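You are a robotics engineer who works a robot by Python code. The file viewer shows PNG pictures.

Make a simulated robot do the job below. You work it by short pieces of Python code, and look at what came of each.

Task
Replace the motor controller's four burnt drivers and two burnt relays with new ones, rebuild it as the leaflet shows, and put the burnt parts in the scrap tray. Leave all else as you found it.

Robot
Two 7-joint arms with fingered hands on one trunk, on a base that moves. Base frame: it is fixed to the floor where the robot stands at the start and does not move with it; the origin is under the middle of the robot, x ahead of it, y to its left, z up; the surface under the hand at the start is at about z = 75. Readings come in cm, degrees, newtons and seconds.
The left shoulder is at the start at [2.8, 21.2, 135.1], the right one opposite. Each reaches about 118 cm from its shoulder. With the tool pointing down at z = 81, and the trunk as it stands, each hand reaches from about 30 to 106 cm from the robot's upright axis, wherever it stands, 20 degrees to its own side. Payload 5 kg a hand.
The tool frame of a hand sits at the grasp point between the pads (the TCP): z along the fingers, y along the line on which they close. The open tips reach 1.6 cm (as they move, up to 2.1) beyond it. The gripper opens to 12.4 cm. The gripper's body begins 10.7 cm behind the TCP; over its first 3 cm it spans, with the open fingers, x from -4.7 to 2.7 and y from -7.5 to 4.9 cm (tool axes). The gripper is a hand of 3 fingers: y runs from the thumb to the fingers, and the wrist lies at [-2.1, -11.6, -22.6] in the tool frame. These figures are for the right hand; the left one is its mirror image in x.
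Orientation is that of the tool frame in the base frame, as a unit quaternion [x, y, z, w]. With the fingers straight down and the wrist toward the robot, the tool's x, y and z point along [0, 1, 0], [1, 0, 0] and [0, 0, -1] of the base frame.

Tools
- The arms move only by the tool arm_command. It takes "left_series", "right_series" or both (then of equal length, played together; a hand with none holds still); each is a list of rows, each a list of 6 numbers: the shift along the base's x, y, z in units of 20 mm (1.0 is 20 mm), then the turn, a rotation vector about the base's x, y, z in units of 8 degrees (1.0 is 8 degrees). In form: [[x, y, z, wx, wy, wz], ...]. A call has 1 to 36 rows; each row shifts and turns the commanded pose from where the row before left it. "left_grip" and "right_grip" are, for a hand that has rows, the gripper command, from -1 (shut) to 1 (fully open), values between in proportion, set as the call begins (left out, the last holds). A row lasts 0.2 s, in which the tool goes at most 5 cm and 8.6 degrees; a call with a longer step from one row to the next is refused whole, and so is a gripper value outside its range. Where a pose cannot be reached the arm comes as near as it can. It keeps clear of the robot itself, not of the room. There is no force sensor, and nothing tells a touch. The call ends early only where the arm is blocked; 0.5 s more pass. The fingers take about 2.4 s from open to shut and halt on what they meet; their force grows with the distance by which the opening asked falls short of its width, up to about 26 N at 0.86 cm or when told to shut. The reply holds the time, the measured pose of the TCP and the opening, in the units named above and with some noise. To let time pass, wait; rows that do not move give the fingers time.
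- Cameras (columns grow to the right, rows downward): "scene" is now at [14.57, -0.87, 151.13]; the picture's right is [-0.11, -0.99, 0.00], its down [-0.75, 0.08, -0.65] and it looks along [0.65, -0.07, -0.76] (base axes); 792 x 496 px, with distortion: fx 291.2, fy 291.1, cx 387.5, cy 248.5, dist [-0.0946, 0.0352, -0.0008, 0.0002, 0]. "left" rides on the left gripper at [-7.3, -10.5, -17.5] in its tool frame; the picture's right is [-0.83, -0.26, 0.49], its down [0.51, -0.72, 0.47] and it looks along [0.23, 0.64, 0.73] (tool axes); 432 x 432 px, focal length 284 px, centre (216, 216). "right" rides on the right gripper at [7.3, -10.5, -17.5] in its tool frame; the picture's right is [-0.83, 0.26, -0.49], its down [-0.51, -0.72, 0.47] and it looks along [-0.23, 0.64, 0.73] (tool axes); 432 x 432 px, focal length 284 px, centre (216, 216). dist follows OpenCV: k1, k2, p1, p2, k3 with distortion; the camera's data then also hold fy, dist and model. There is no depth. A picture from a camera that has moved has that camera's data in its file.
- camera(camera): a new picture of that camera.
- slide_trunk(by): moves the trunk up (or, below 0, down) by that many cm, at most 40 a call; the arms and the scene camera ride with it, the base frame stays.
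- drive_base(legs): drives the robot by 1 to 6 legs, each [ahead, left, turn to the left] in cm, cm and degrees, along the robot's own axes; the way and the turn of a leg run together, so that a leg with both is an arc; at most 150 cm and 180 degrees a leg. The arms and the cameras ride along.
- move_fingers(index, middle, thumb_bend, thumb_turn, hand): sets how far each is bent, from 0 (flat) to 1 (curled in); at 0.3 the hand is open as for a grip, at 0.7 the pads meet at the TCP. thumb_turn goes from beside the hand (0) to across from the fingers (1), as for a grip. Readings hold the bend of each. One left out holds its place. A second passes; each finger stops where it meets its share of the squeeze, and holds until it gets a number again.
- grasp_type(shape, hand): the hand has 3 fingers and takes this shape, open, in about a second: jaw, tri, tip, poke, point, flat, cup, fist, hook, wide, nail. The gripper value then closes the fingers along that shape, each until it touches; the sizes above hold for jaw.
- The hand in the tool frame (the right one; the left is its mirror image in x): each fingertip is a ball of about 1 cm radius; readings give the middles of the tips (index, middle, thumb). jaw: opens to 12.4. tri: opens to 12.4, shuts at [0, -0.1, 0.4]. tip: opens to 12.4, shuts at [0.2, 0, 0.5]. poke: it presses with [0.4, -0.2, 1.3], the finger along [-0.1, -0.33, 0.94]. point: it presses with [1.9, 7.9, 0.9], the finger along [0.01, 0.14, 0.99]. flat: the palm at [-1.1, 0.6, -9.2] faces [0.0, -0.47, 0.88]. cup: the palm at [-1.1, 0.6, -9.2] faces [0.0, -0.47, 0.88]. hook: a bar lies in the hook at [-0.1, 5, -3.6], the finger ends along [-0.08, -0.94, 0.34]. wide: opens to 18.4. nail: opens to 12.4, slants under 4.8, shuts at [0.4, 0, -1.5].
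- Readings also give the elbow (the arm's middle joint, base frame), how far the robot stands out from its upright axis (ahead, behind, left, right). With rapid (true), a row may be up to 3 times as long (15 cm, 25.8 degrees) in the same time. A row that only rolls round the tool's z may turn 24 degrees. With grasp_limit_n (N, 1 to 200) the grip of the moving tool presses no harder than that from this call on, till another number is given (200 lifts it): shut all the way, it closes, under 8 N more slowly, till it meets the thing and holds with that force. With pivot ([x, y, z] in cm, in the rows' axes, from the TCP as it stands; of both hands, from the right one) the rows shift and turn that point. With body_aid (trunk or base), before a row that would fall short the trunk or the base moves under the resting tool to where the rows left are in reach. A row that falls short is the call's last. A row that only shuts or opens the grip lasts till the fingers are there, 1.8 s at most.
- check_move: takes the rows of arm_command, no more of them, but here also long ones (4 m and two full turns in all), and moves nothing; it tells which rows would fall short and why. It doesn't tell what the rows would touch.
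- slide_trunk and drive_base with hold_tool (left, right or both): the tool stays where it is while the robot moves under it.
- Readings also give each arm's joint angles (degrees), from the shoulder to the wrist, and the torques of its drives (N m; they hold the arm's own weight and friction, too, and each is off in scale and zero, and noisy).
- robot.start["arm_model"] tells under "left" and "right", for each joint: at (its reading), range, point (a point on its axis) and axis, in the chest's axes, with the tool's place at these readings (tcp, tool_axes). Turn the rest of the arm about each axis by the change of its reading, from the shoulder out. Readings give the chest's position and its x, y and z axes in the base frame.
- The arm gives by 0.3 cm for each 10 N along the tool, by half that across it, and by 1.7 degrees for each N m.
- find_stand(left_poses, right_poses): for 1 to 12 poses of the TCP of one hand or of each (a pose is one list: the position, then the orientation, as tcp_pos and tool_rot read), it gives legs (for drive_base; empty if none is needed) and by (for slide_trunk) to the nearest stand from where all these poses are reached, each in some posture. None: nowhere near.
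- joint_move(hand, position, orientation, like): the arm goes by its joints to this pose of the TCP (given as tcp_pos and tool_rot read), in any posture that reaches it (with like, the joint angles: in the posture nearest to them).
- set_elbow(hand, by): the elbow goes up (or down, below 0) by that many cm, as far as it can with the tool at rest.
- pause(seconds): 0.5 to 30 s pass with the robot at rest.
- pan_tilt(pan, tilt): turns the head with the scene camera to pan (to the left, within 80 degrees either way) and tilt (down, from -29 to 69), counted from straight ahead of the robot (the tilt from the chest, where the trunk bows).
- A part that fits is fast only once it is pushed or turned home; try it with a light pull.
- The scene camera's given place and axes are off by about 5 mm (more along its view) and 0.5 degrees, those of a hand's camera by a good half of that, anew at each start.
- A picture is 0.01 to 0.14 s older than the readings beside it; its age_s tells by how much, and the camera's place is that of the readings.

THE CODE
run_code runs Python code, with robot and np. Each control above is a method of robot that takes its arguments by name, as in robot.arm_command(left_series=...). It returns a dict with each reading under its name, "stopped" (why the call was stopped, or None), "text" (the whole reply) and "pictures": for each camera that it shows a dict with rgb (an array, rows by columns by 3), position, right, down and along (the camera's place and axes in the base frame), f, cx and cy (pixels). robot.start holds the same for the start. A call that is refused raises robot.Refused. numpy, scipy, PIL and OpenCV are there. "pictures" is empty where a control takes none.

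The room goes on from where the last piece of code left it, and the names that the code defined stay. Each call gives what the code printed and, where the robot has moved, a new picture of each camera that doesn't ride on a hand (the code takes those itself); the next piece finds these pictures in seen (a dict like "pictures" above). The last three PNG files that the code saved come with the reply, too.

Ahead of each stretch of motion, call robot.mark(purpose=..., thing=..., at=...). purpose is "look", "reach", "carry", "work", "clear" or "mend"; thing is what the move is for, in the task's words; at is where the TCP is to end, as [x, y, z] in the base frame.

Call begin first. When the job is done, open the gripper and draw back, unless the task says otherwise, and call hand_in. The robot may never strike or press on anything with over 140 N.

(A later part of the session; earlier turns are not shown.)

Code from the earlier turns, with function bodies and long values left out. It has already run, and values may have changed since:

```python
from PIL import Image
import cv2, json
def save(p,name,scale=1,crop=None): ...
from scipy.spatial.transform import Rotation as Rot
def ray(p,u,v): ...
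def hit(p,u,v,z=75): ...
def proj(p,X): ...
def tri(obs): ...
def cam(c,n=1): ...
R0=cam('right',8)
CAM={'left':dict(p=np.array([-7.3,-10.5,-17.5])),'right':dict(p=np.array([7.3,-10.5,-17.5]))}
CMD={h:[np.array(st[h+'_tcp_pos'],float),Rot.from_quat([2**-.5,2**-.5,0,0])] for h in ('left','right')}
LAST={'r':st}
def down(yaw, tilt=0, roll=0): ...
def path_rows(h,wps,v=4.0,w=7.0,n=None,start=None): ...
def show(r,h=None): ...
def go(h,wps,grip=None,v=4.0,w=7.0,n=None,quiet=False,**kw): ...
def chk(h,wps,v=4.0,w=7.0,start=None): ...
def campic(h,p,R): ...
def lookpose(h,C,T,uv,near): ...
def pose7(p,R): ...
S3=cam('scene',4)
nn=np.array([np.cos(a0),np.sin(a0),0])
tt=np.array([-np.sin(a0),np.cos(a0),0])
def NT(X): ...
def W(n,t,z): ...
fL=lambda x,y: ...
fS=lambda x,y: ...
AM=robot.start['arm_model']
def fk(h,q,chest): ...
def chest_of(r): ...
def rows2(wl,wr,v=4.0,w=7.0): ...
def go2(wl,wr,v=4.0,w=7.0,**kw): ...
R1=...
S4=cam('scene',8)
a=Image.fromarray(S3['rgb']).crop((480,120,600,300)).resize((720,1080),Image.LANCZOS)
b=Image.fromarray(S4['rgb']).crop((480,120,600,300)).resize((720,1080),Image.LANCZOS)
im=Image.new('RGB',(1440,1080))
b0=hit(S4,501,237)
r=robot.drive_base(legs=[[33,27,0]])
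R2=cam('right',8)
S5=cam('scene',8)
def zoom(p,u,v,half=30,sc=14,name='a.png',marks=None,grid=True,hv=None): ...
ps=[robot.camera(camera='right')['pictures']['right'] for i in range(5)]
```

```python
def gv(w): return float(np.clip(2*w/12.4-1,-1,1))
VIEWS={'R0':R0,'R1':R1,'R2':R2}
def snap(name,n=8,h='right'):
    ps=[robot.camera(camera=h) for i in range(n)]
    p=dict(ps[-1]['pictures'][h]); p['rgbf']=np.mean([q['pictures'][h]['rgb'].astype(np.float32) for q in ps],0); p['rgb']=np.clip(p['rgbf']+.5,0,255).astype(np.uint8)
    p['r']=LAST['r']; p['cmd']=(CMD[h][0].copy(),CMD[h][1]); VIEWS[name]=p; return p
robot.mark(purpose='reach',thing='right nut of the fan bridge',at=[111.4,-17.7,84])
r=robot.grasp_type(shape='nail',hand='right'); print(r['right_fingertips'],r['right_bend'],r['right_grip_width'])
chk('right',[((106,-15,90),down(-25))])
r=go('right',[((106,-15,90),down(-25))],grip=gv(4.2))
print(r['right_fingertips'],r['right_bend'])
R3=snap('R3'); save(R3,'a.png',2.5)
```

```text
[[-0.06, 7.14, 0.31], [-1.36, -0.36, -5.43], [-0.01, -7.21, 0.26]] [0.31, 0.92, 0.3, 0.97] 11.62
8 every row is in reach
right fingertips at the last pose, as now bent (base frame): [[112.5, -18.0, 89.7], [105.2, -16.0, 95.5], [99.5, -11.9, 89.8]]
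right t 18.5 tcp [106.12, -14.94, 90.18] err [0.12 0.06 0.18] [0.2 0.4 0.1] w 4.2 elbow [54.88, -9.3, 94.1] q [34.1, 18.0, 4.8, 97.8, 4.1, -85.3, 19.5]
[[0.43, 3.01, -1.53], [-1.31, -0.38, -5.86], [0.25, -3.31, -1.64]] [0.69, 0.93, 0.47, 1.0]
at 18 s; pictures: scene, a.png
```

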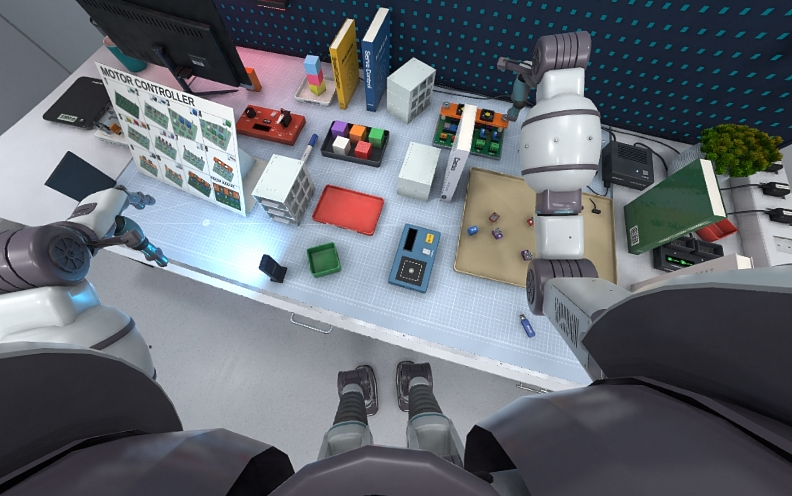

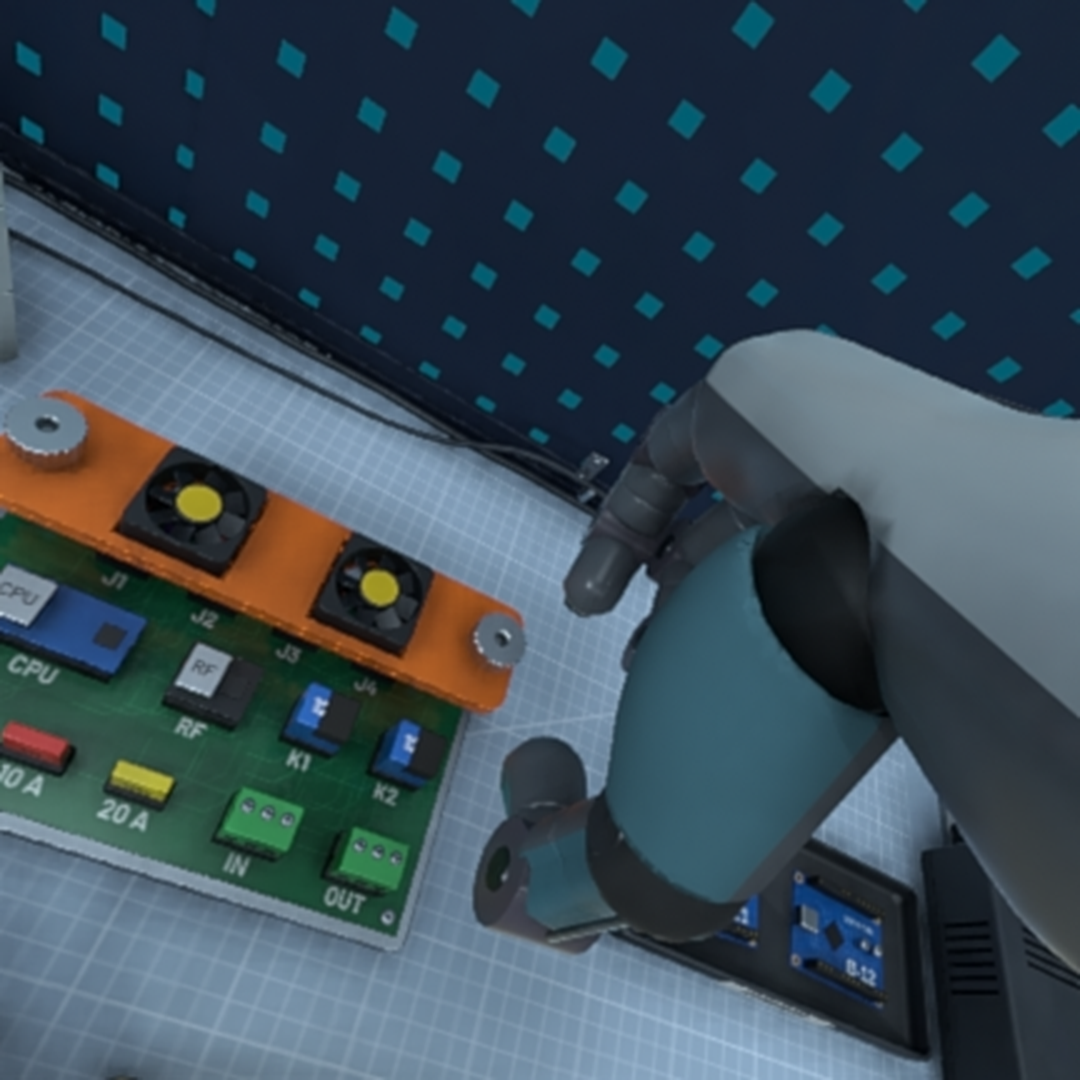

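```python
from scipy import ndimage as ndi
from scipy.optimize import least_squares
def pegs(p):
    im=p['rgb'].astype(float); R_,G_,B_=im[...,0],im[...,1],im[...,2]
    g=G_-R_
    m=(g>40)&(R_<40)&(B_>60)&(B_<150)&(G_>0.72*B_)
    lab,n=ndi.label(m); out=[]
    for i,sl in enumerate(ndi.find_objects(lab)):
        mm=lab==i+1; a=mm.sum()
        if a<8 or a>500: continue
        d=ndi.binary_dilation(mm,iterations=3); ring=ndi.binary_dilation(d,iterations=2)&~d
        ys,xs=np.nonzero(d)
        if xs.min()<2 or ys.min()<2 or xs.max()>429 or ys.max()>429: continue
        if R_[ring].max()>42 or G_[ring].max()>58: continue
        w=np.clip(G_[d]-np.median(G_[ring]),0,None); w=np.where(w>4,w,0)
        out.append(((xs*w).sum()/w.sum(),(ys*w).sum()/w.sum()))
    return np.array(out)
def hitplane(p,u,v,n,d):
    o,r_=ray(p,u,v); return o+r_*(d-o@n)/(r_@n)
import matplotlib; matplotlib.use('Agg'); import matplotlib.pyplot as plt
fig,ax=plt.subplots(figsize=(16,8))
for k in ['R0','R1','R2','R3']:
    uv=pegs(VIEWS[k]); VIEWS[k]['pegs']=uv
    X=np.array([hitplane(VIEWS[k],u,v,nn,125) for u,v in uv]); ax.plot(-X@tt,X[:,2],'.',label=k); print(k,len(uv))
ax.legend();ax.set_aspect(1);ax.grid();fig.savefig('a.png')
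zoom(R3,195,256,30,16,'b.png'); zoom(R3,20,172,24,16,'c.png');
```

```text
Traceback (most recent call last):
  File "code23", line 21, in <module>
    import matplotlib; matplotlib.use('Agg'); import matplotlib.pyplot as plt
    ^^^^^^^^^^^^^^^^^
ModuleNotFoundError: No module named 'matplotlib'
at 18 s; pictures: none, as the robot has not moved
```

```python
def pegplot(keys,d=125,name='a.png'):
    im=np.full((700,1500,3),255,np.uint8); cols=[(255,0,0),(0,160,0),(0,0,255),(0,0,0),(255,0,255),(0,200,200),(200,120,0)]
    for k,c in zip(keys,cols):
        X=np.array([hitplane(VIEWS[k],u,v,nn,d) for u,v in VIEWS[k]['pegs']])
        for x in X: cv2.circle(im,(int((90-x@tt)*10),int((140-x[2])*10)),3,c,-1)
    Image.fromarray(im).save(name)
for k in ['R0','R1','R2','R3']:
    VIEWS[k]['pegs']=pegs(VIEWS[k]); print(k,len(VIEWS[k]['pegs']))
pegplot(['R0','R1','R2','R3'])
zoom(R3,195,256,30,16,'b.png'); zoom(R3,20,172,24,16,'c.png');
```

```text
R0 78
R1 116
R2 89
R3 50
zoom origin 165 226 scale 16
zoom origin -4 148 scale 16
at 18 s; pictures: a.png, b.png, c.png
```

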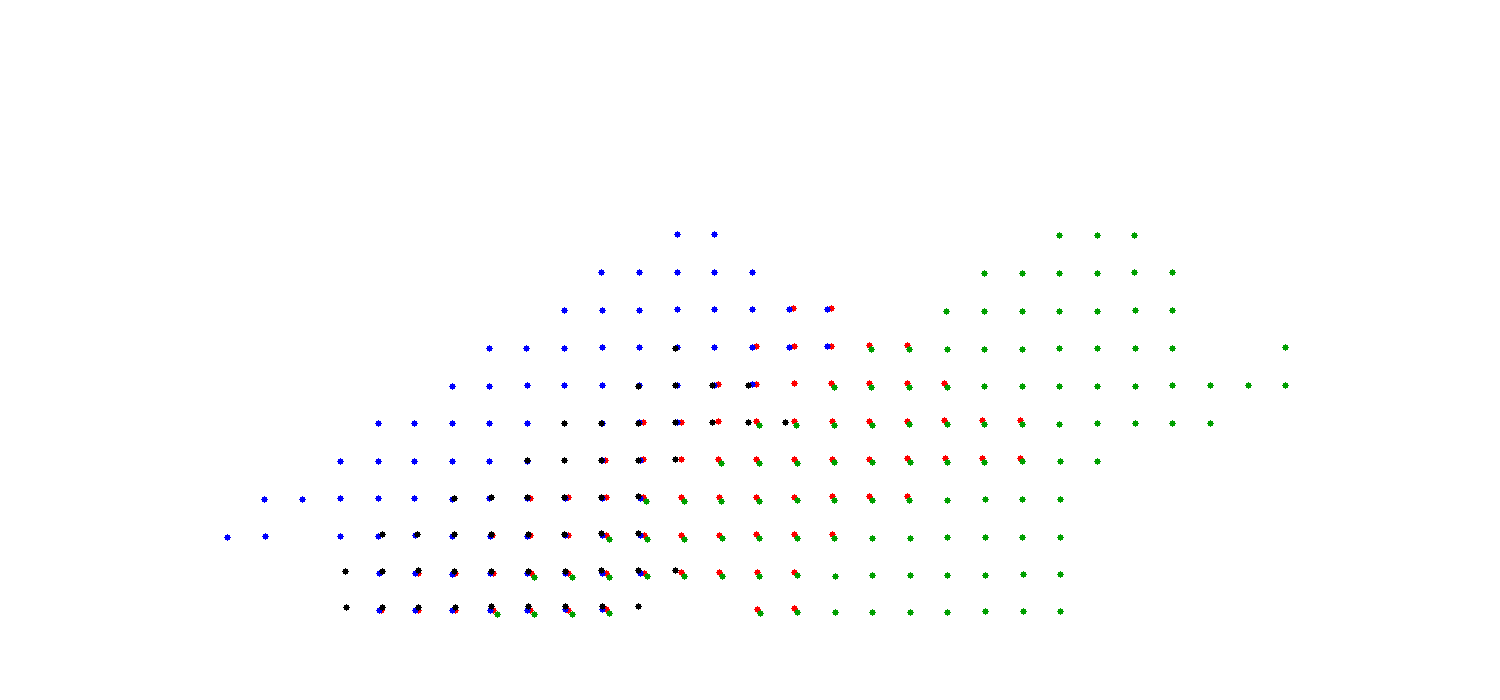

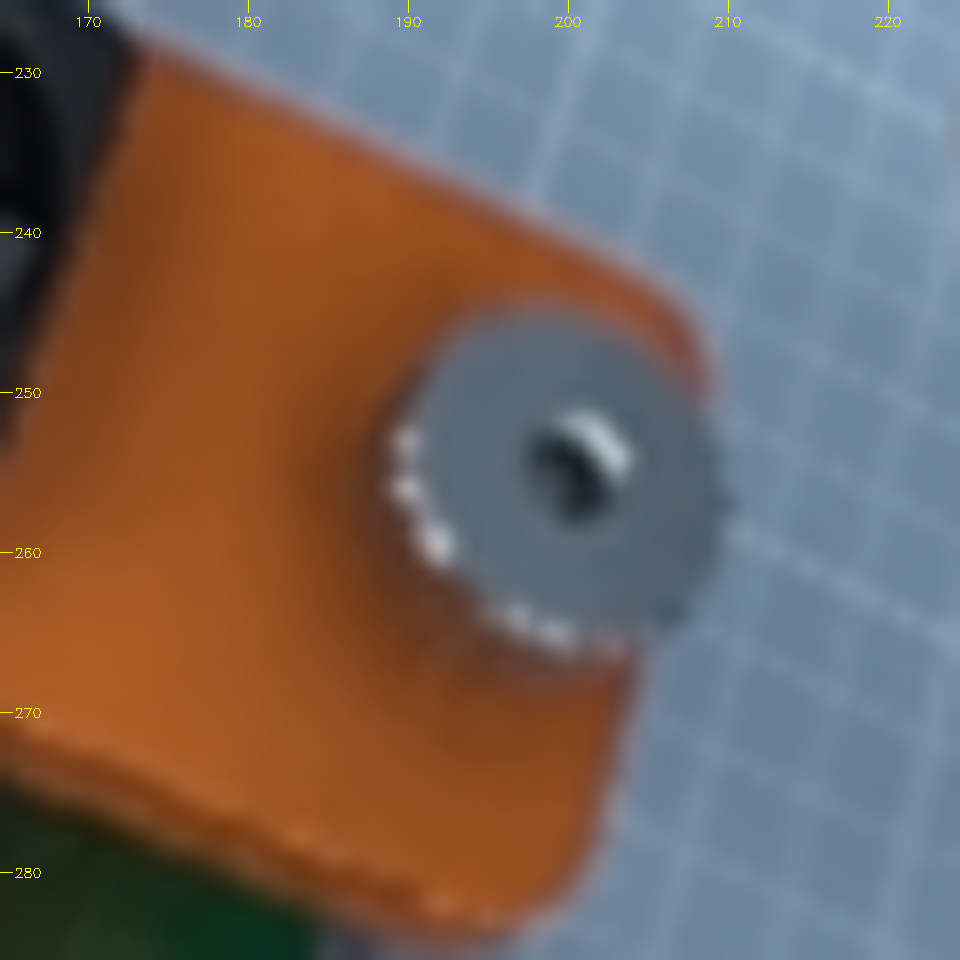

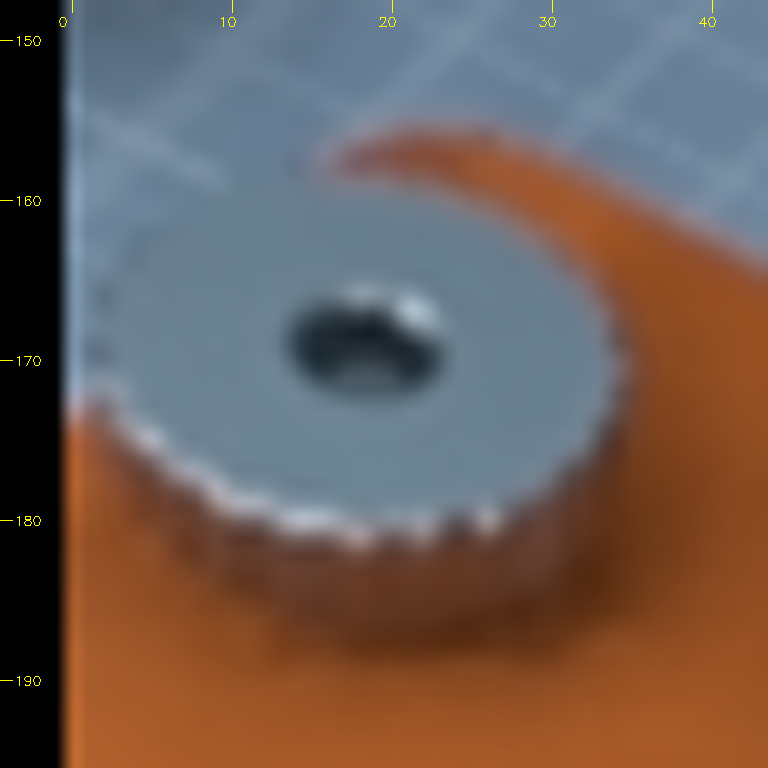

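```python
CH=chest_of(LAST['r'])
LIM=np.array(AM['right']['range'])
def jac(h,q,ch):
    p,R,pts,axs=fk(h,q,ch)
    J=np.array([np.r_[np.cross(axs[i],p-pts[i]),axs[i]] for i in range(7)]).T
    return p,R,pts,J
def ik_track(h,q,p,R,ch=None,ez=None,it=40):
    ch=ch or CH; q=np.array(q,float); Rm=R.as_matrix()
    for k in range(it):
        pp,RR,pts,J=jac(h,q,ch)
        e=np.r_[p-pp,Rot.from_matrix(Rm@RR.T).as_rotvec()*30]; Jw=J.copy();Jw[3:]*=30
        if ez is not None:
            axs=J[3:].T; je=np.array([np.cross(axs[i],pts[3]-pts[i])[2] if i<3 else 0 for i in range(7)])
            Jw=np.vstack([Jw,je*.3]); e=np.r_[e,(ez-pts[3][2])*.3]
        if np.linalg.norm(e)<.01: break
        dq=Jw.T@np.linalg.solve(Jw@Jw.T+1.0*np.eye(len(e)),e)
        q+=np.degrees(dq*min(1,.15/np.abs(dq).max()))
    return q,np.linalg.norm(e)
# boxes in (n,t,z)
BOX={'book':((77.5,36.2,75),(93,40,98.2)),'cab1':((76,42.5,75),(90,52.5,84.2)),'cab2':((100,50,75),(116,63,91)),'green':((78,-22,75),(97,-17.5,100)),'ferns':((50.5,-20,75),(70,-17,100.5)),'wall':((124.5,-80,75),(140,150,200)),'table':((36,-80,60),(130,150,75)),'cab3':((58,76,75),(73,86,91))}
def boxd(X,b):
    Y=np.stack([X@nn,X@tt,X[:,2]],1); return np.linalg.norm(np.maximum(0,np.maximum(np.array(b[0])-Y,Y-np.array(b[1]))),axis=1)
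def spheres(h,q,ch=None):
    p,R,pts,axs=fk(h,q,ch or CH); el=pts[3];wr=pts[5];u=(el-wr)/np.linalg.norm(el-wr); sx=1 if h=='right' else -1
    S=[(wr+axs[5]*k,4.2) for k in (-2.5,0,2.5)]+[(wr+u*s,r_) for s,r_ in [(6,4.5),(10,5),(14,6.3),(18,6.8),(22,6.6),(27,5.2),(33,5),(39,5.5),(44,7)]]
    S+=[(el+(pts[1]-el)*f,6.5) for f in (.2,.4)]
    S+=[(p+R@np.array(v)*1.0,r_) for v,r_ in [((7.3*sx,-10.5,-17.5),2.6),((4*sx,-10.5,-20),2.2),((-1.5*sx,-7,-17),4.5),((-1*sx,-3,-12),4.5),((-.5*sx,2,-9),3.2),((0,-5,-8),2.8)]]
    return np.array([s[0] for s in S]),np.array([s[1] for s in S])
def clear(h,q,ch=None,skip=('table',)):
    X,r_=spheres(h,q,ch); o={k:(boxd(X,b)-r_) for k,b in BOX.items() if k not in skip}
    k=min(o,key=lambda k:o[k].min()); return round(float(o[k].min()),1),k,int(o[k].argmin())
def simulate(h,q,wps,start=None,ez=None):
    rows,end=path_rows(h,wps,start=start); p,R=start or CMD[h]; out=[]
    for row in rows:
        p=p+row[:3]*2; R=Rot.from_rotvec(np.radians(row[3:]*8))*R
        q,e=ik_track(h,q,p,R,ez=ez); out.append((q,e,clear(h,q)))
    return out
o=simulate('right',[12.3,21.1,14.7,135.9,18.6,-95.3,12.3],[((106,-15,90),down(-25))],start=(np.array([84.48,-10.05,98.98]),down(-10,5)))
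print(o[-1][0].round(1),LAST['r']['right_joint angles'])
q0=LAST['r']['right_joint angles']
for nm,P_ in [('nutR',(111.4,-17.7,81.3)),('nutL',(118.5,0,81.3))]:
  for ez in (100,108,116,124):
    print(nm,ez); q=q0
    for y in range(-130,111,30):
        q,e=ik_track('right',q,np.array(P_),down(y),ez=ez,it=200)
        print('   ',y,q.round(),round(e,1),NT(fk('right',q,CH)[2][3]),clear('right',q),'LIM' if ((q<LIM[:,0])|(q>LIM[:,1])).any() else '')
```

```text
[ 33.8  17.9   5.   98.    3.9 -84.8  19.4] [34.1, 18.0, 4.8, 97.8, 4.1, -85.3, 19.5]
nutR 100
    -130 [  60.    8.    3.   46.  -30. -110.  115.] 1.8 [ 67.2  26.5 105.1] (-0.0, 'book', 6) 
    -100 [  52.    8.    3.   61.  -33. -100.   87.] 0.0 [ 62.7  24.8 100. ] (-0.9, 'book', 6) 
    -70 [ 46.  25. -20.  74.  -4. -91.  77.] 0.0 [ 62.2  10.9 100. ] (3.7, 'book', 0) 
    -40 [ 41.  32. -19.  80.   8. -75.  53.] 0.0 [ 60.1   4.9 100. ] (5.0, 'book', 0) 
    -10 [ 38.  34. -14.  80.  26. -63.  17.] 0.0 [ 58.9   2.7 100. ] (4.8, 'book', 14) 
    20 [ 41.  31.  -5.  72.  46. -65. -27.] 0.0 [ 60.1   4.9 100. ] (9.7, 'wall', 18) 
    50 [ 51.  16.  20.  58.  36. -88. -74.] 0.3 [ 64.1  16.9 100.8] (10.3, 'wall', 17) 
    80 [  60.   17.   22.   43.   31. -101. -103.] 2.3 [ 68.8  18.5 106.1] (7.3, 'wall', 0) 
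    110 [  66.   17.   16.   32.   25. -109. -129.] 4.2 [ 71.7  19.3 110.5] (4.6, 'wall', 0) 
nutR 108
    -130 [  64.   16.  -20.   42.   -4. -112.  125.] 0.0 [ 70.   21.9 108. ] (2.0, 'wall', 14) 
    -100 [  61.   30.  -45.   61.   16. -104.  113.] 0.0 [ 69.3  11.1 108. ] (4.0, 'book', 5) 
    -70 [ 56.  39. -48.  74.  17. -89.  94.] 0.0 [ 67.2   4.  108. ] (3.3, 'book', 0) 
    -40 [ 51.  44. -44.  80.  21. -71.  69.] 0.0 [ 64.6  -1.3 108. ] (5.1, 'book', 0) 
    -10 [ 47.  47. -38.  80.  36. -55.  33.] 0.0 [ 62.8  -4.  108. ] (4.8, 'book', 14) 
    20 [ 47.  46. -33.  72.  63. -51. -15.] 0.0 [ 63.3  -3.4 108. ] (8.7, 'ferns', 11) 
    50 [ 53.  40. -28.  58.  79. -66. -59.] 0.0 [ 66.1   1.4 108. ] (10.2, 'wall', 17) 
    80 [  62.   19.   16.   37.   36.  -98. -103.] 0.1 [ 70.2  17.1 108.2] (5.9, 'wall', 0) 
    110 [  70.   19.   12.   25.   28. -106. -130.] 2.5 [ 73.2  18.8 113.2] (3.5, 'wall', 0) 
nutR 116
    -130 [  76.   28.  -71.   42.   48. -105.  142.] 0.0 [ 74.5  16.1 116. ] (2.0, 'wall', 14) 
    -100 [ 74.  37. -75.  61.  41. -97. 126.] 0.0 [ 73.3   8.5 116. ] (6.4, 'book', 4) 
    -70 [ 70.  44. -75.  74.  33. -84. 106.] 0.0 [ 71.2   2.  116. ] (3.2, 'book', 0) 
    -40 [ 66.  51. -71.  80.  31. -66.  81.] 0.0 [ 68.5  -3.3 116. ] (5.3, 'book', 0) 
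    -10 [ 62.  54. -65.  80.  42. -47.  46.] 0.0 [ 66.6  -6.4 116. ] (4.8, 'book', 14) 
    20 [ 62.  54. -62.  72.  75. -39.  -8.] 0.0 [ 66.7  -6.3 116. ] (9.7, 'wall', 18) 
    50 [ 66.  49. -63.  58. 104. -52. -60.] 0.0 [ 69.1  -2.4 116. ] (10.2, 'wall', 17) 
    80 [ 72.  39. -60.  37. 107. -76. -95.] 0.0 [ 72.7   6.1 116. ] (5.8, 'wall', 2) 
    110 [  75.   20.   10.   14.   27. -102. -132.] 1.4 [ 75.   18.8 117.1] (2.6, 'wall', 0) 
nutR 124
    -130 [  91.   27. -114.   42.   85.  -93.  148.] 0.0 [ 77.2  17.6 124. ] (2.0, 'wall', 14) 
    -100 [  89.   37. -106.   61.   62.  -87.  134.] 0.0 [ 76.3   9.9 124. ] (7.0, 'book', 0) 
    -70 [  87.   45. -103.   74.   47.  -76.  116.] 0.0 [ 74.5   3.2 124. ] (3.2, 'book', 0) 
    -40 [  84.   52. -100.   80.   40.  -58.   93.] 0.0 [ 72.1  -2.3 124. ] (5.6, 'book', 0) 
    -10 [ 82.  56. -97.  80.  47. -38.  60.] 0.0 [ 70.2  -5.7 124. ] (4.8, 'book', 14) 
    20 [ 82.  56. -96.  72.  89. -26.  -5.] 0.0 [ 70.1  -5.8 124. ] (9.7, 'wall', 18) 
    50 [  85.   51. -100.   58.  132.  -41.  -68.] 0.0 [ 72.3  -2.  124. ] (10.2, 'wall', 17) 
    80 [  89.   40. -114.   37.  153.  -65. -105.] 0.0 [ 75.7   7.  124. ] (5.7, 'wall', 0) 
    110 [  91.   22. -175.   17.  206.  -87. -140.] 1.5 [ 76.8  18.8 122.2] (2.4, 'wall', 0) LIM
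nutL 100
    -130 [  69.   -4.    3.   31.  -33. -107.  127.] 4.4 [ 67.6  37.2 110.7] (-1.3, 'cab2', 19) 
    -100 [  61.   -1.   -7.   45.  -32. -101.  101.] 2.0 [ 64.7  34.6 105.4] (-2.1, 'cab2', 19) 
    -70 [ 53.  -2.  -2.  60. -35. -87.  71.] 0.1 [ 60.3  33.1 100.3] (-1.9, 'book', 7) 
    -40 [ 50.  17. -26.  71.  -3. -79.  58.] 0.0 [ 63.2  19.2 100. ] (-2.6, 'book', 6) 
    -10 [ 48.  22. -25.  73.  15. -66.  28.] 0.0 [ 63.   14.6 100. ] (-0.4, 'book', 5) 
    20 [ 49.  20. -16.  68.  34. -63. -15.] 0.0 [ 63.1  15.7 100. ] (0.9, 'cab2', 18) 
    50 [ 54.   8.   9.  56.  33. -79. -63.] 0.5 [ 64.4  25.2 101.7] (0.1, 'cab2', 18) 
    80 [ 63.   7.  13.  40.  32. -91. -93.] 2.7 [ 68.7  27.1 107.1] (0.0, 'cab2', 18) 
    110 [  70.    8.    8.   28.   29. -100. -119.] 5.2 [ 71.5  28.  111.9] (0.7, 'cab2', 18) 
nutL 108
    -130 [  72.   -2.   -1.   24.  -27. -105.  130.] 2.7 [ 69.3  37.1 113.4] (-1.7, 'cab2', 19) 
    -100 [  65.    4.  -23.   40.  -15. -102.  108.] 0.0 [ 67.8  32.3 108. ] (-2.7, 'cab2', 19) 
    -70 [ 65.  21. -53.  60.  12. -93.  98.] 0.0 [ 70.1  19.9 108. ] (-1.5, 'cab2', 19) 
    -40 [ 62.  29. -56.  71.  17. -77.  77.] 0.0 [ 69.6  12.6 108. ] (0.7, 'book', 5) 
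    -10 [ 59.  34. -53.  73.  28. -59.  46.] 0.0 [ 68.7   8.2 108. ] (1.9, 'cab2', 18) 
    20 [ 59.  34. -48.  68.  52. -50.   1.] 0.0 [ 68.5   7.5 108. ] (0.9, 'cab2', 18) 
    50 [ 61.  29. -39.  55.  72. -61. -48.] 0.0 [ 69.5  12.  108. ] (0.1, 'cab2', 18) 
    80 [ 66.  10.   7.  34.  37. -89. -93.] 0.6 [ 70.5  26.2 109.5] (-0.2, 'cab2', 18) 
    110 [  73.    9.    5.   22.   32.  -97. -120.] 3.6 [ 72.9  27.9 114.5] (0.5, 'cab2', 18) 
nutL 116
    -130 [  77.   -2.   -1.   14.  -27. -101.  133.] 1.7 [ 70.9  37.8 117.3] (-1.9, 'cab2', 19) 
    -100 [ 78.  15. -77.  40.  40. -98. 127.] 0.0 [ 73.8  26.9 116. ] (-2.6, 'cab2', 19) 
    -70 [ 77.  26. -82.  60.  36. -87. 111.] 0.0 [ 74.5  18.1 116. ] (-1.5, 'cab2', 19) 
    -40 [ 76.  34. -82.  71.  32. -71.  89.] 0.0 [ 73.9  11.3 116. ] (0.7, 'cab2', 19) 
    -10 [ 73.  39. -79.  73.  38. -52.  60.] 0.0 [ 72.8   6.6 116. ] (1.7, 'book', 0) 
    20 [ 73.  40. -76.  68.  64. -39.  11.] 0.0 [ 72.4   5.4 116. ] (0.9, 'cab2', 18) 
    50 [ 74.  36. -73.  55.  98. -46. -46.] 0.0 [ 73.4   8.7 116. ] (0.1, 'cab2', 18) 
    80 [ 76.  25. -64.  31. 104. -71. -88.] 0.0 [ 74.6  18.5 116. ] (-0.2, 'cab2', 18) 
    110 [  79.    9.    4.    9.   31.  -93. -123.] 2.8 [ 74.8  28.4 119.2] (0.5, 'cab2', 18) 
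nutL 124
    -130 [  92.   -3. -180.   16.  153.  -87.  140.] 1.8 [ 72.4  38.5 122.1] (-1.9, 'cab2', 19) LIM
    -100 [  91.  -21. -243.   40.  211.  -63.  103.] 0.0 [ 66.2  49.  124. ] (-2.7, 'cab2', 19) LIM
    -70 [  90.  -30. -252.   60.  230.  -39.   64.] 0.0 [ 60.9  54.4 124. ] (-1.5, 'cab2', 19) LIM
    -40 [  90.  -33. -253.   71.  275.  -26.   -1.] 0.0 [ 59.5  55.5 124. ] (0.7, 'cab2', 19) LIM
    -10 [  90.  -29. -252.   73.  311.  -38.  -61.] 0.0 [ 61.6  53.7 124. ] (1.9, 'cab2', 18) LIM
    20 [  91.  -22. -250.   68.  315.  -56.  -91.] 0.0 [ 65.6  49.7 124. ] (0.9, 'cab2', 18) LIM
    50 [  92.  -13. -247.   55.  305.  -70. -109.] 0.0 [ 70.1  43.7 124. ] (0.1, 'cab2', 18) LIM
    80 [  93.    0. -229.   31.  274.  -76. -121.] 0.0 [ 74.7  34.  124. ] (-0.2, 'cab2', 18) LIM
    110 [  91.   10. -178.   15.  211.  -82. -130.] 2.8 [ 75.6  28.6 121.6] (0.4, 'cab2', 18) LIM
at 18 s; pictures: none, as the robot has not moved
```

```python
# rotated box for the second cabinet, finer hand model
c2a=W(100.1,54.1,0);c2b=W(113.3,50.1,0); e1=(c2b-c2a)/np.linalg.norm(c2b-c2a); e2=np.array([-e1[1],e1[0],0])
def boxd(X,b):
    if len(b)==3: Y=np.stack([(X-b[2][0])@b[2][1],(X-b[2][0])@b[2][2],X[:,2]],1)
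    else: Y=np.stack([X@nn,X@tt,X[:,2]],1)
    return np.linalg.norm(np.maximum(0,np.maximum(np.array(b[0])-Y,Y-np.array(b[1]))),axis=1)
BOX['cab2']=((-.3,-.3,75),(15,10,90.8),(c2a,e1,e2))
def simprint(h,wps,q=None,start=None):
    o=simulate(h,q if q is not None else LAST['r'][h+'_joint angles'],wps,start=start)
    m=min(o,key=lambda a:a[2][0]); Q=np.array([a[0] for a in o]); marg=np.minimum(Q-LIM[:,0],LIM[:,1]-Q).min(0)
    print('sim rows',len(o),'min clear',m[2],'ikerr',round(max(a[1] for a in o),2),'limit margin',marg.round(),'end q',o[-1][0].round(),'elbow',NT(fk(h,o[-1][0],CH)[2][3]))
    return o[-1][0],m[2][0],marg.min()
q1,_=ik_track('right',LAST['r']['right_joint angles'],CMD['right'][0],CMD['right'][1],ez=113,it=300)
print(q1.round(),NT(fk('right',q1,CH)[2][3]),clear('right',q1))
q2,_,_=simprint('right',[((111.4,-17.7,85.5),down(-100))],q=q1)
q3,_,_=simprint('right',[((111.4,-17.7,80.5),down(-100)),((111.4,-17.7,80.5),down(70))],q=q2,start=(np.array((111.4,-17.7,85.5)),down(-100)))
```

```text
[ 50.  55. -44.  98.  31. -72.  61.] [ 63.   -8.7 113. ] (6.9, 'book', 14)
sim rows 13 min clear (6.1, 'book', 5) ikerr 0.0 limit margin [110.  53. 103.  46. 134.   6.  62.] end q [  60.   30.  -39.   65.   12. -109.  110.] elbow [ 69.2  10.9 107.9]
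sim rows 28 min clear (2.7, 'book', 0) ikerr 0.01 limit margin [104.  51.  92.  42.  64.   8.  61.] end q [ 66.  41. -51.  44. 100. -71. -84.] elbow [ 70.7   3.7 113.7]
at 18 s; pictures: none, as the robot has not moved
```

```python
r=robot.set_elbow(hand='right',by=23); LAST['r']=r; show(r,'right')
wp=[((111.2,-17.7,85.5),down(-100))]
q2,c_,m_=simprint('right',wp)
if c_>2 and m_>4:
    r=go('right',wp)
    R4=snap('R4'); save(R4,'a.png',2.5)
```

```text
right t 21.2 tcp [106.13, -14.94, 90.19] err [0.13 0.06 0.19] [ 0.1  0.2 -0. ] w 4.13 elbow [55.84, -33.29, 116.36] q [56.4, 57.9, -54.0, 97.9, 33.6, -69.1, 64.8]
sim rows 13 min clear (6.6, 'book', 14) ikerr 0.0 limit margin [107.  56.  93.  46. 132.   8.  57.] end q [  63.   33.  -48.   66.   20. -107.  115.] elbow [ 70.3   9.2 110.1]
right t 24.4 tcp [111.4, -17.69, 85.54] err [0.2  0.01 0.04] [ 0.3 -0.   0.2] w 4.13 elbow [68.92, -18.22, 110.28] q [63.4, 33.4, -48.2, 65.7, 20.9, -107.4, 114.5]
at 24 s; pictures: scene, a.png
```

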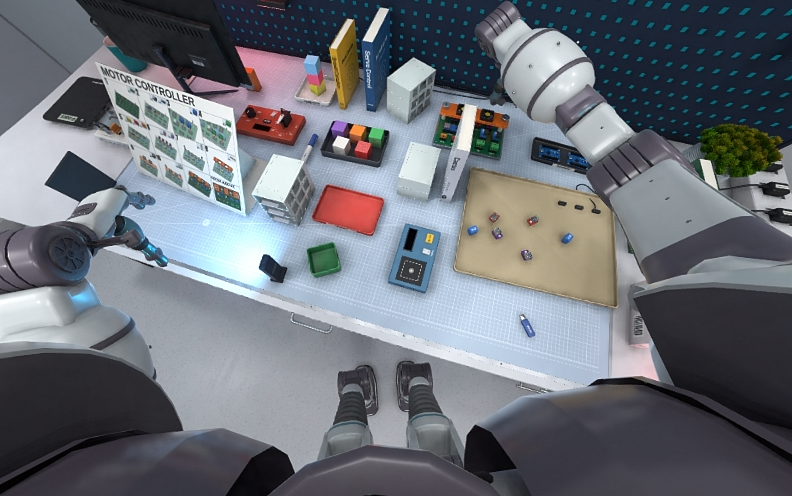

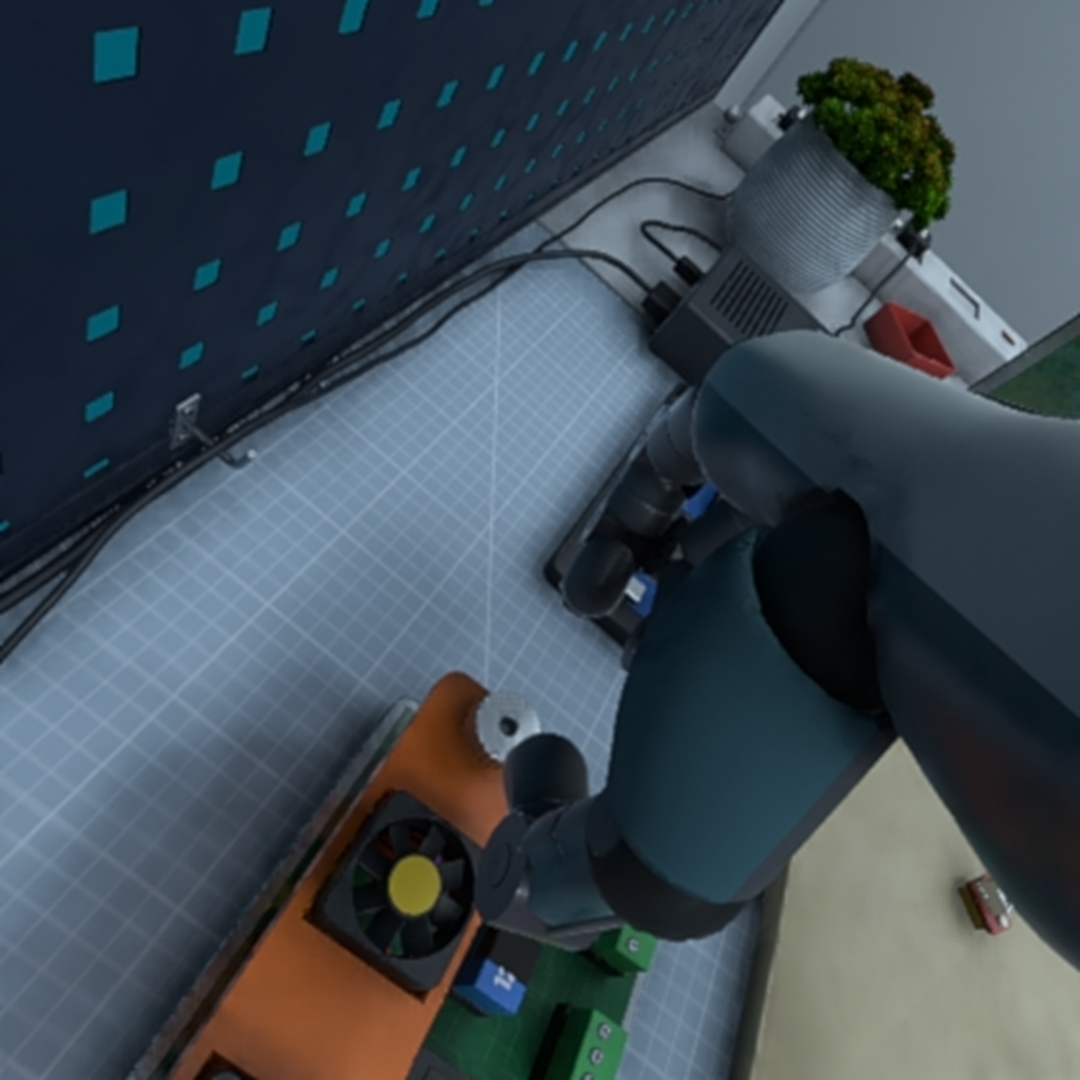

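```python
def blob(p,u,v,fn,half=14):
    u0,v0=max(0,int(u-half)),max(0,int(v-half)); im=p['rgb'][v0:int(v+half),u0:int(u+half)].astype(float)
    s=fn(im); hi=np.percentile(s[s>0.5*s.max()],50); w=np.clip((s/hi-.25)/.5,0,1)
    lab,n=ndi.label(w>0); k=lab[np.unravel_index(np.argmax(ndi.gaussian_filter(w,2)),w.shape)]; w=w*(lab==k)
    ys,xs=np.mgrid[:w.shape[0],:w.shape[1]]
    return u0+(xs*w).sum()/w.sum(),v0+(ys*w).sum()/w.sum()
yel=lambda im:np.minimum(im[...,0],im[...,1])-im[...,2]
OBS={}  # name -> {view:(u,v,sigma)}
def addobs(n,k,u,v,s=.3): OBS.setdefault(n,{})[k]=(float(u),float(v),s)
for n,k,u,v,hf in [('fanL','R0',179.5,39,7),('fanR','R0',203,64,7),('fanL','R1',78.5,7,7),('fanR','R1',103,31,7),('fanL','R2',158,151,8),('fanR','R2',191,177.5,8),('fanL','R3',79.5,201,13),('fanR','R3',151,235,11),('fanR','R4',165.5,354,16)]:
    c=blob(VIEWS[k],u,v,yel,hf); addobs(n,k,*c,.25); print(n,k,np.round(c,2))
R4['pegs']=pegs(R4); print(len(R4['pegs']))
zoom(R4,205,295,30,16,'a.png');
def Rnom(p): return Rot.from_matrix(np.array([p['right'],p['down'],p['along']]).T)
def corrected(p,he,dv=None):
    Rn=Rnom(p); R=Rn*Rot.from_rotvec(np.radians(he[3:6])); pos=p['position']+Rn.apply(he[:3])
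    if dv is not None: R=Rot.from_rotvec(np.radians(dv[3:]))*R; pos=pos+dv[:3]
    M=R.as_matrix(); q=dict(p); q.update(position=pos,right=M[:,0],down=M[:,1],along=M[:,2],f=p['f']*(1+he[6]),dist=None); return q
STATE=dict(he=np.zeros(7),lat=np.array([-22.3,125.5,22.4,79.,3.77,3.77]),dv={},pts={})
def latpts(lat,ij):
    a=np.radians(lat[0]); n_=np.array([np.cos(a),np.sin(a),0]);t_=np.array([-np.sin(a),np.cos(a),0])
    return lat[1]*n_+np.outer(lat[2]+ij[:,0]*lat[4],t_)+np.outer(lat[3]+ij[:,1]*lat[5],[0,0,1]),n_,t_
def cv(k): return corrected(VIEWS[k],STATE['he'],STATE['dv'].get(k))
def BA(keys,verbose=True):
    lat=STATE['lat']; PG={}
    for k in keys:
        uv=VIEWS[k].get('pegs')
        if uv is None or len(uv)==0: continue
        _,n_,t_=latpts(lat,np.zeros((1,2))); p=cv(k)
        X=np.array([hitplane(p,u,v,n_,lat[1]) for u,v in uv]); ij=np.stack([(X@t_-lat[2])/lat[4],(X[:,2]-lat[3])/lat[5]],1)
        ok=(np.abs(ij-ij.round()).max(1)<.35)&(ij[:,1].round()>=1); PG[k]=(uv[ok],ij[ok].round())
    names=[n for n in OBS if sum(k in keys for k in OBS[n])>=2]
    X0=[tri([(cv(k),u,v) for k,(u,v,s) in OBS[n].items() if k in keys])[0] for n in names]
    x0=np.r_[STATE['he'],lat,np.zeros(3),np.concatenate([STATE['dv'].get(k,np.zeros(6)) for k in keys]),np.ravel(X0)]
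    nk=len(keys)
    def unpack(x):
        he=x[:7];lat=x[7:13];od=x[13:16];dv={k:x[16+6*i:22+6*i].copy() for i,k in enumerate(keys)}
        pri=np.concatenate([dv[k]/[.03,.03,.03,.1,.1,.1] for k in keys])
        for k in ('R0','R1'):
            if k in dv:
                dv[k][5]+=od[2]; dv[k][:2]+=od[:2]+np.radians(od[2])*np.array([-VIEWS[k]['position'][1],VIEWS[k]['position'][0]])
        return he,lat,od,dv,pri,x[16+6*nk:].reshape(-1,3)
    def res(x,parts=False):
        he,lat,od,dv,pri,Xs=unpack(x); cs={k:corrected(VIEWS[k],he,dv[k]) for k in keys}
        o={'pri':np.r_[pri,he/[.3,.3,.3,.3,.3,.3,.002],od/[.3,.3,.3]]}
        for k,(uv,ij) in PG.items():
            if len(uv): o['peg'+k]=((proj(cs[k],latpts(lat,ij)[0])-uv)/.3).ravel()
        for n,X in zip(names,Xs): o[n]=np.concatenate([(proj(cs[k],X)-[u,v])/s for k,(u,v,s) in OBS[n].items() if k in keys])
        return o if parts else np.concatenate(list(o.values()))
    s=least_squares(res,x0,loss='soft_l1',f_scale=2,x_scale='jac')
    he,lat,od,dv,pri,Xs=unpack(s.x); STATE.update(he=he,lat=lat); STATE['dv'].update(dv); STATE['pts'].update(dict(zip(names,Xs)))
    sd=np.sqrt(np.diag(np.linalg.inv(s.jac.T@s.jac)))
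    if verbose:
        print('he',he.round(3),'sd',sd[:7].round(3)); print('lat',lat.round(3),'od',od.round(2))
        for k in keys: print(k,dv[k].round(2))
        print({k:round(float(np.sqrt((v**2).mean())),2) for k,v in res(s.x,True).items()})
        for i,(n,X) in enumerate(zip(names,Xs)): print(n,X.round(2),sd[16+6*nk+3*i:19+6*nk+3*i].round(2))
BA(['R0','R1','R2','R3']); BA(['R0','R1','R2','R3','R4'])
```

```text
fanL R0 [179.39  38.71]
fanR R0 [203.3   63.78]
fanL R1 [75.8   7.19]
fanR R1 [103.57  30.4 ]
fanL R2 [158.14 150.87]
fanR R2 [191.12 177.35]
fanL R3 [ 79.23 200.67]
fanR R3 [151.46 234.5 ]
fanR R4 [165.3  353.67]
27
zoom origin 175 265 scale 16
he [ 0.683  0.239  0.032 -0.091 -0.399  0.044  0.001] sd [0.289 0.279 0.268 0.117 0.107 0.129 0.002]
lat [-22.269 125.986  21.537  78.148   3.81    3.825] od [ 0.05  0.46 -0.2 ]
R0 [ 0.01  0.29 -0.01  0.02  0.07 -0.24]
R1 [-0.06  0.32  0.02 -0.04 -0.17 -0.18]
R2 [ 0.   -0.01  0.   -0.02 -0.01 -0.08]
R3 [-0.    0.01 -0.01  0.1   0.08  0.11]
{'pri': 0.77, 'pegR0': 0.2, 'pegR1': 0.17, 'pegR2': 0.42, 'pegR3': 0.65, 'fanL': 0.26, 'fanR': 0.2}
fanL [115.26  -5.95  82.05] [0.27 0.28 0.32]
fanR [112.63 -13.02  82.06] [0.25 0.27 0.32]
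he [-0.014 -0.083 -0.103 -0.024 -0.417 -0.04   0.001] sd [0.145 0.154 0.23  0.097 0.091 0.115 0.001]
lat [-22.074 126.177  21.94   77.968   3.825   3.839] od [ 0.09  0.21 -0.18]
R0 [ 0.09  0.06 -0.02  0.02  0.06 -0.16]
R1 [-0.05  0.08  0.03 -0.02 -0.17 -0.15]
R2 [ 0.02 -0.03 -0.   -0.02 -0.03 -0.06]
R3 [-0.03  0.04  0.01  0.12  0.1   0.16]
R4 [ 0.   -0.01 -0.02  0.01  0.03 -0.09]
{'pri': 0.81, 'pegR0': 0.25, 'pegR1': 0.19, 'pegR2': 0.44, 'pegR3': 0.69, 'pegR4': 0.28, 'fanL': 0.42, 'fanR': 0.76}
fanL [115.61  -5.16  81.85] [0.09 0.08 0.28]
fanR [113.01 -12.24  81.83] [0.06 0.07 0.28]
at 24 s; pictures: a.png
```

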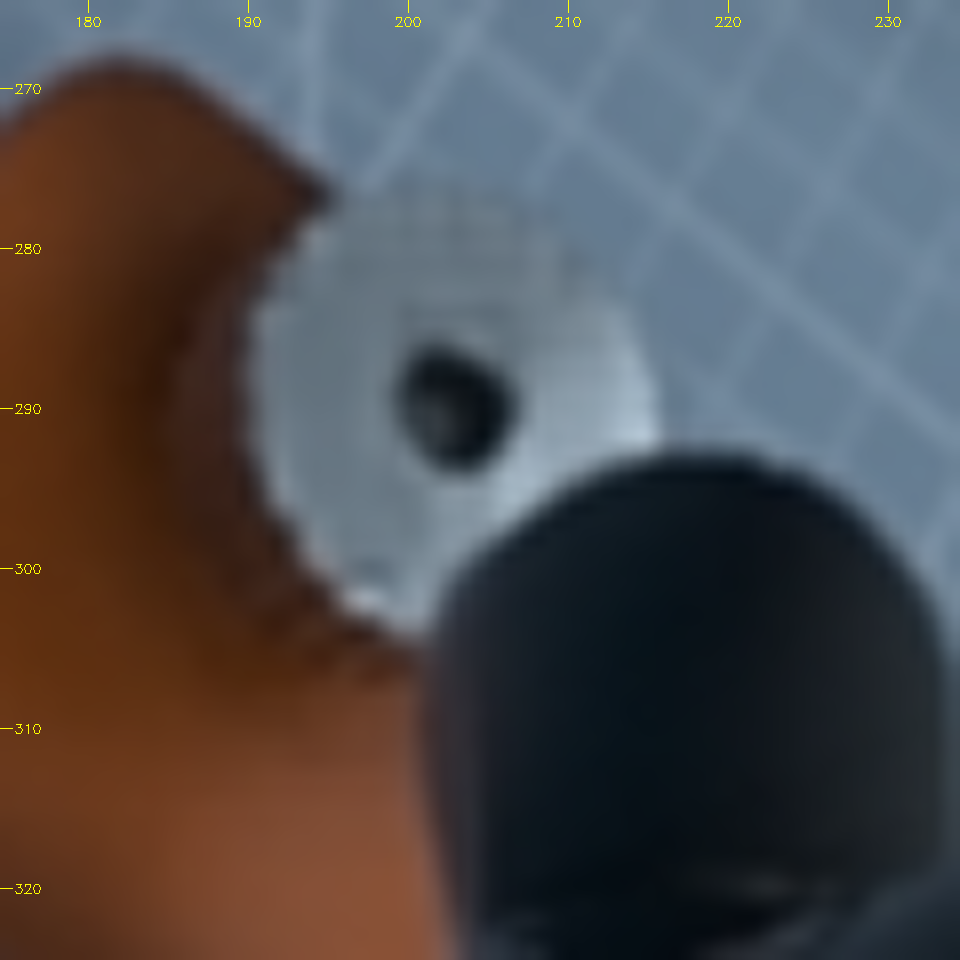

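```python
addobs('nutR','R4',203.0,290.0,.3);addobs('nutR','R3',200.5,254.6,.3);addobs('nutR','R2',215.9,195.0,.4);addobs('nutR','R0',221.4,80.2,.6)
addobs('nutL','R3',18.3,169.0,.3);addobs('nutL','R0',161.4,18.1,.5)
BA(['R0','R1','R2','R3','R4'])
def circ(c,r_,n=40): a=np.linspace(0,2*np.pi,n); return np.array(c)+r_*np.stack([np.cos(a),np.sin(a),0*a],1)
def ball(p,c,r_=1):
    d=c-p['position'];d/=np.linalg.norm(d);a=np.cross(d,[0,0,1.]);a/=np.linalg.norm(a);b=np.cross(d,a);t=np.linspace(0,2*np.pi,40)
    return proj(p,c+r_*(np.outer(np.cos(t),a)+np.outer(np.sin(t),b)))
def toolpose(k):
    p=VIEWS[k]; R=Rnom(p)*Rot.from_matrix(CAM['right']['R']).inv(); pos=np.array(p['r']['right_tcp_pos'])
    return pos,R
def tips(k):
    pos,R=toolpose(k); return pos+R.apply(np.array(VIEWS[k]['r']['right_fingertips']))
N=STATE['pts']['nutR']
for k,nm in (('R3','a.png'),('R4','b.png')):
    p=cv(k); T=tips(k)
    zoom(p,215,275,55,10,nm,marks=[ball(p,T[0]),ball(p,T[2]),proj(p,circ(N,1.1)),proj(p,circ(N-[0,0,1.0],1.1))])
p=cv('R3'); N=STATE['pts']['nutL']; zoom(p,20,172,24,16,'c.png',marks=[proj(p,circ(N,1.1)),proj(p,circ(N-[0,0,1.0],1.1))]);
```

```text
he [-0.022 -0.103 -0.114 -0.034 -0.4   -0.023  0.001] sd [0.146 0.155 0.231 0.097 0.091 0.116 0.001]
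lat [-22.093 126.181  21.973  77.98    3.826   3.84 ] od [ 0.08  0.2  -0.17]
R0 [ 0.09  0.05 -0.02  0.02  0.06 -0.16]
R1 [-0.06  0.07  0.03 -0.02 -0.16 -0.14]
R2 [ 0.02 -0.03  0.   -0.02 -0.03 -0.06]
R3 [-0.03  0.05  0.01  0.12  0.1   0.13]
R4 [ 0.   -0.01 -0.02  0.01  0.04 -0.09]
{'pri': 0.83, 'pegR0': 0.24, 'pegR1': 0.19, 'pegR2': 0.45, 'pegR3': 0.7, 'pegR4': 0.29, 'fanL': 0.42, 'fanR': 0.63, 'nutR': 0.79, 'nutL': 1.03}
fanL [115.63  -5.16  81.86] [0.09 0.08 0.28]
fanR [113.02 -12.25  81.84] [0.06 0.07 0.28]
nutR [111.08 -17.49  82.34] [0.06 0.06 0.28]
nutL [1.1761e+02 1.1000e-01 8.2270e+01] [0.15 0.1  0.32]
zoom origin 160 220 scale 10
zoom origin 160 220 scale 10
zoom origin -4 148 scale 16
at 24 s; pictures: a.png, b.png, c.png
```

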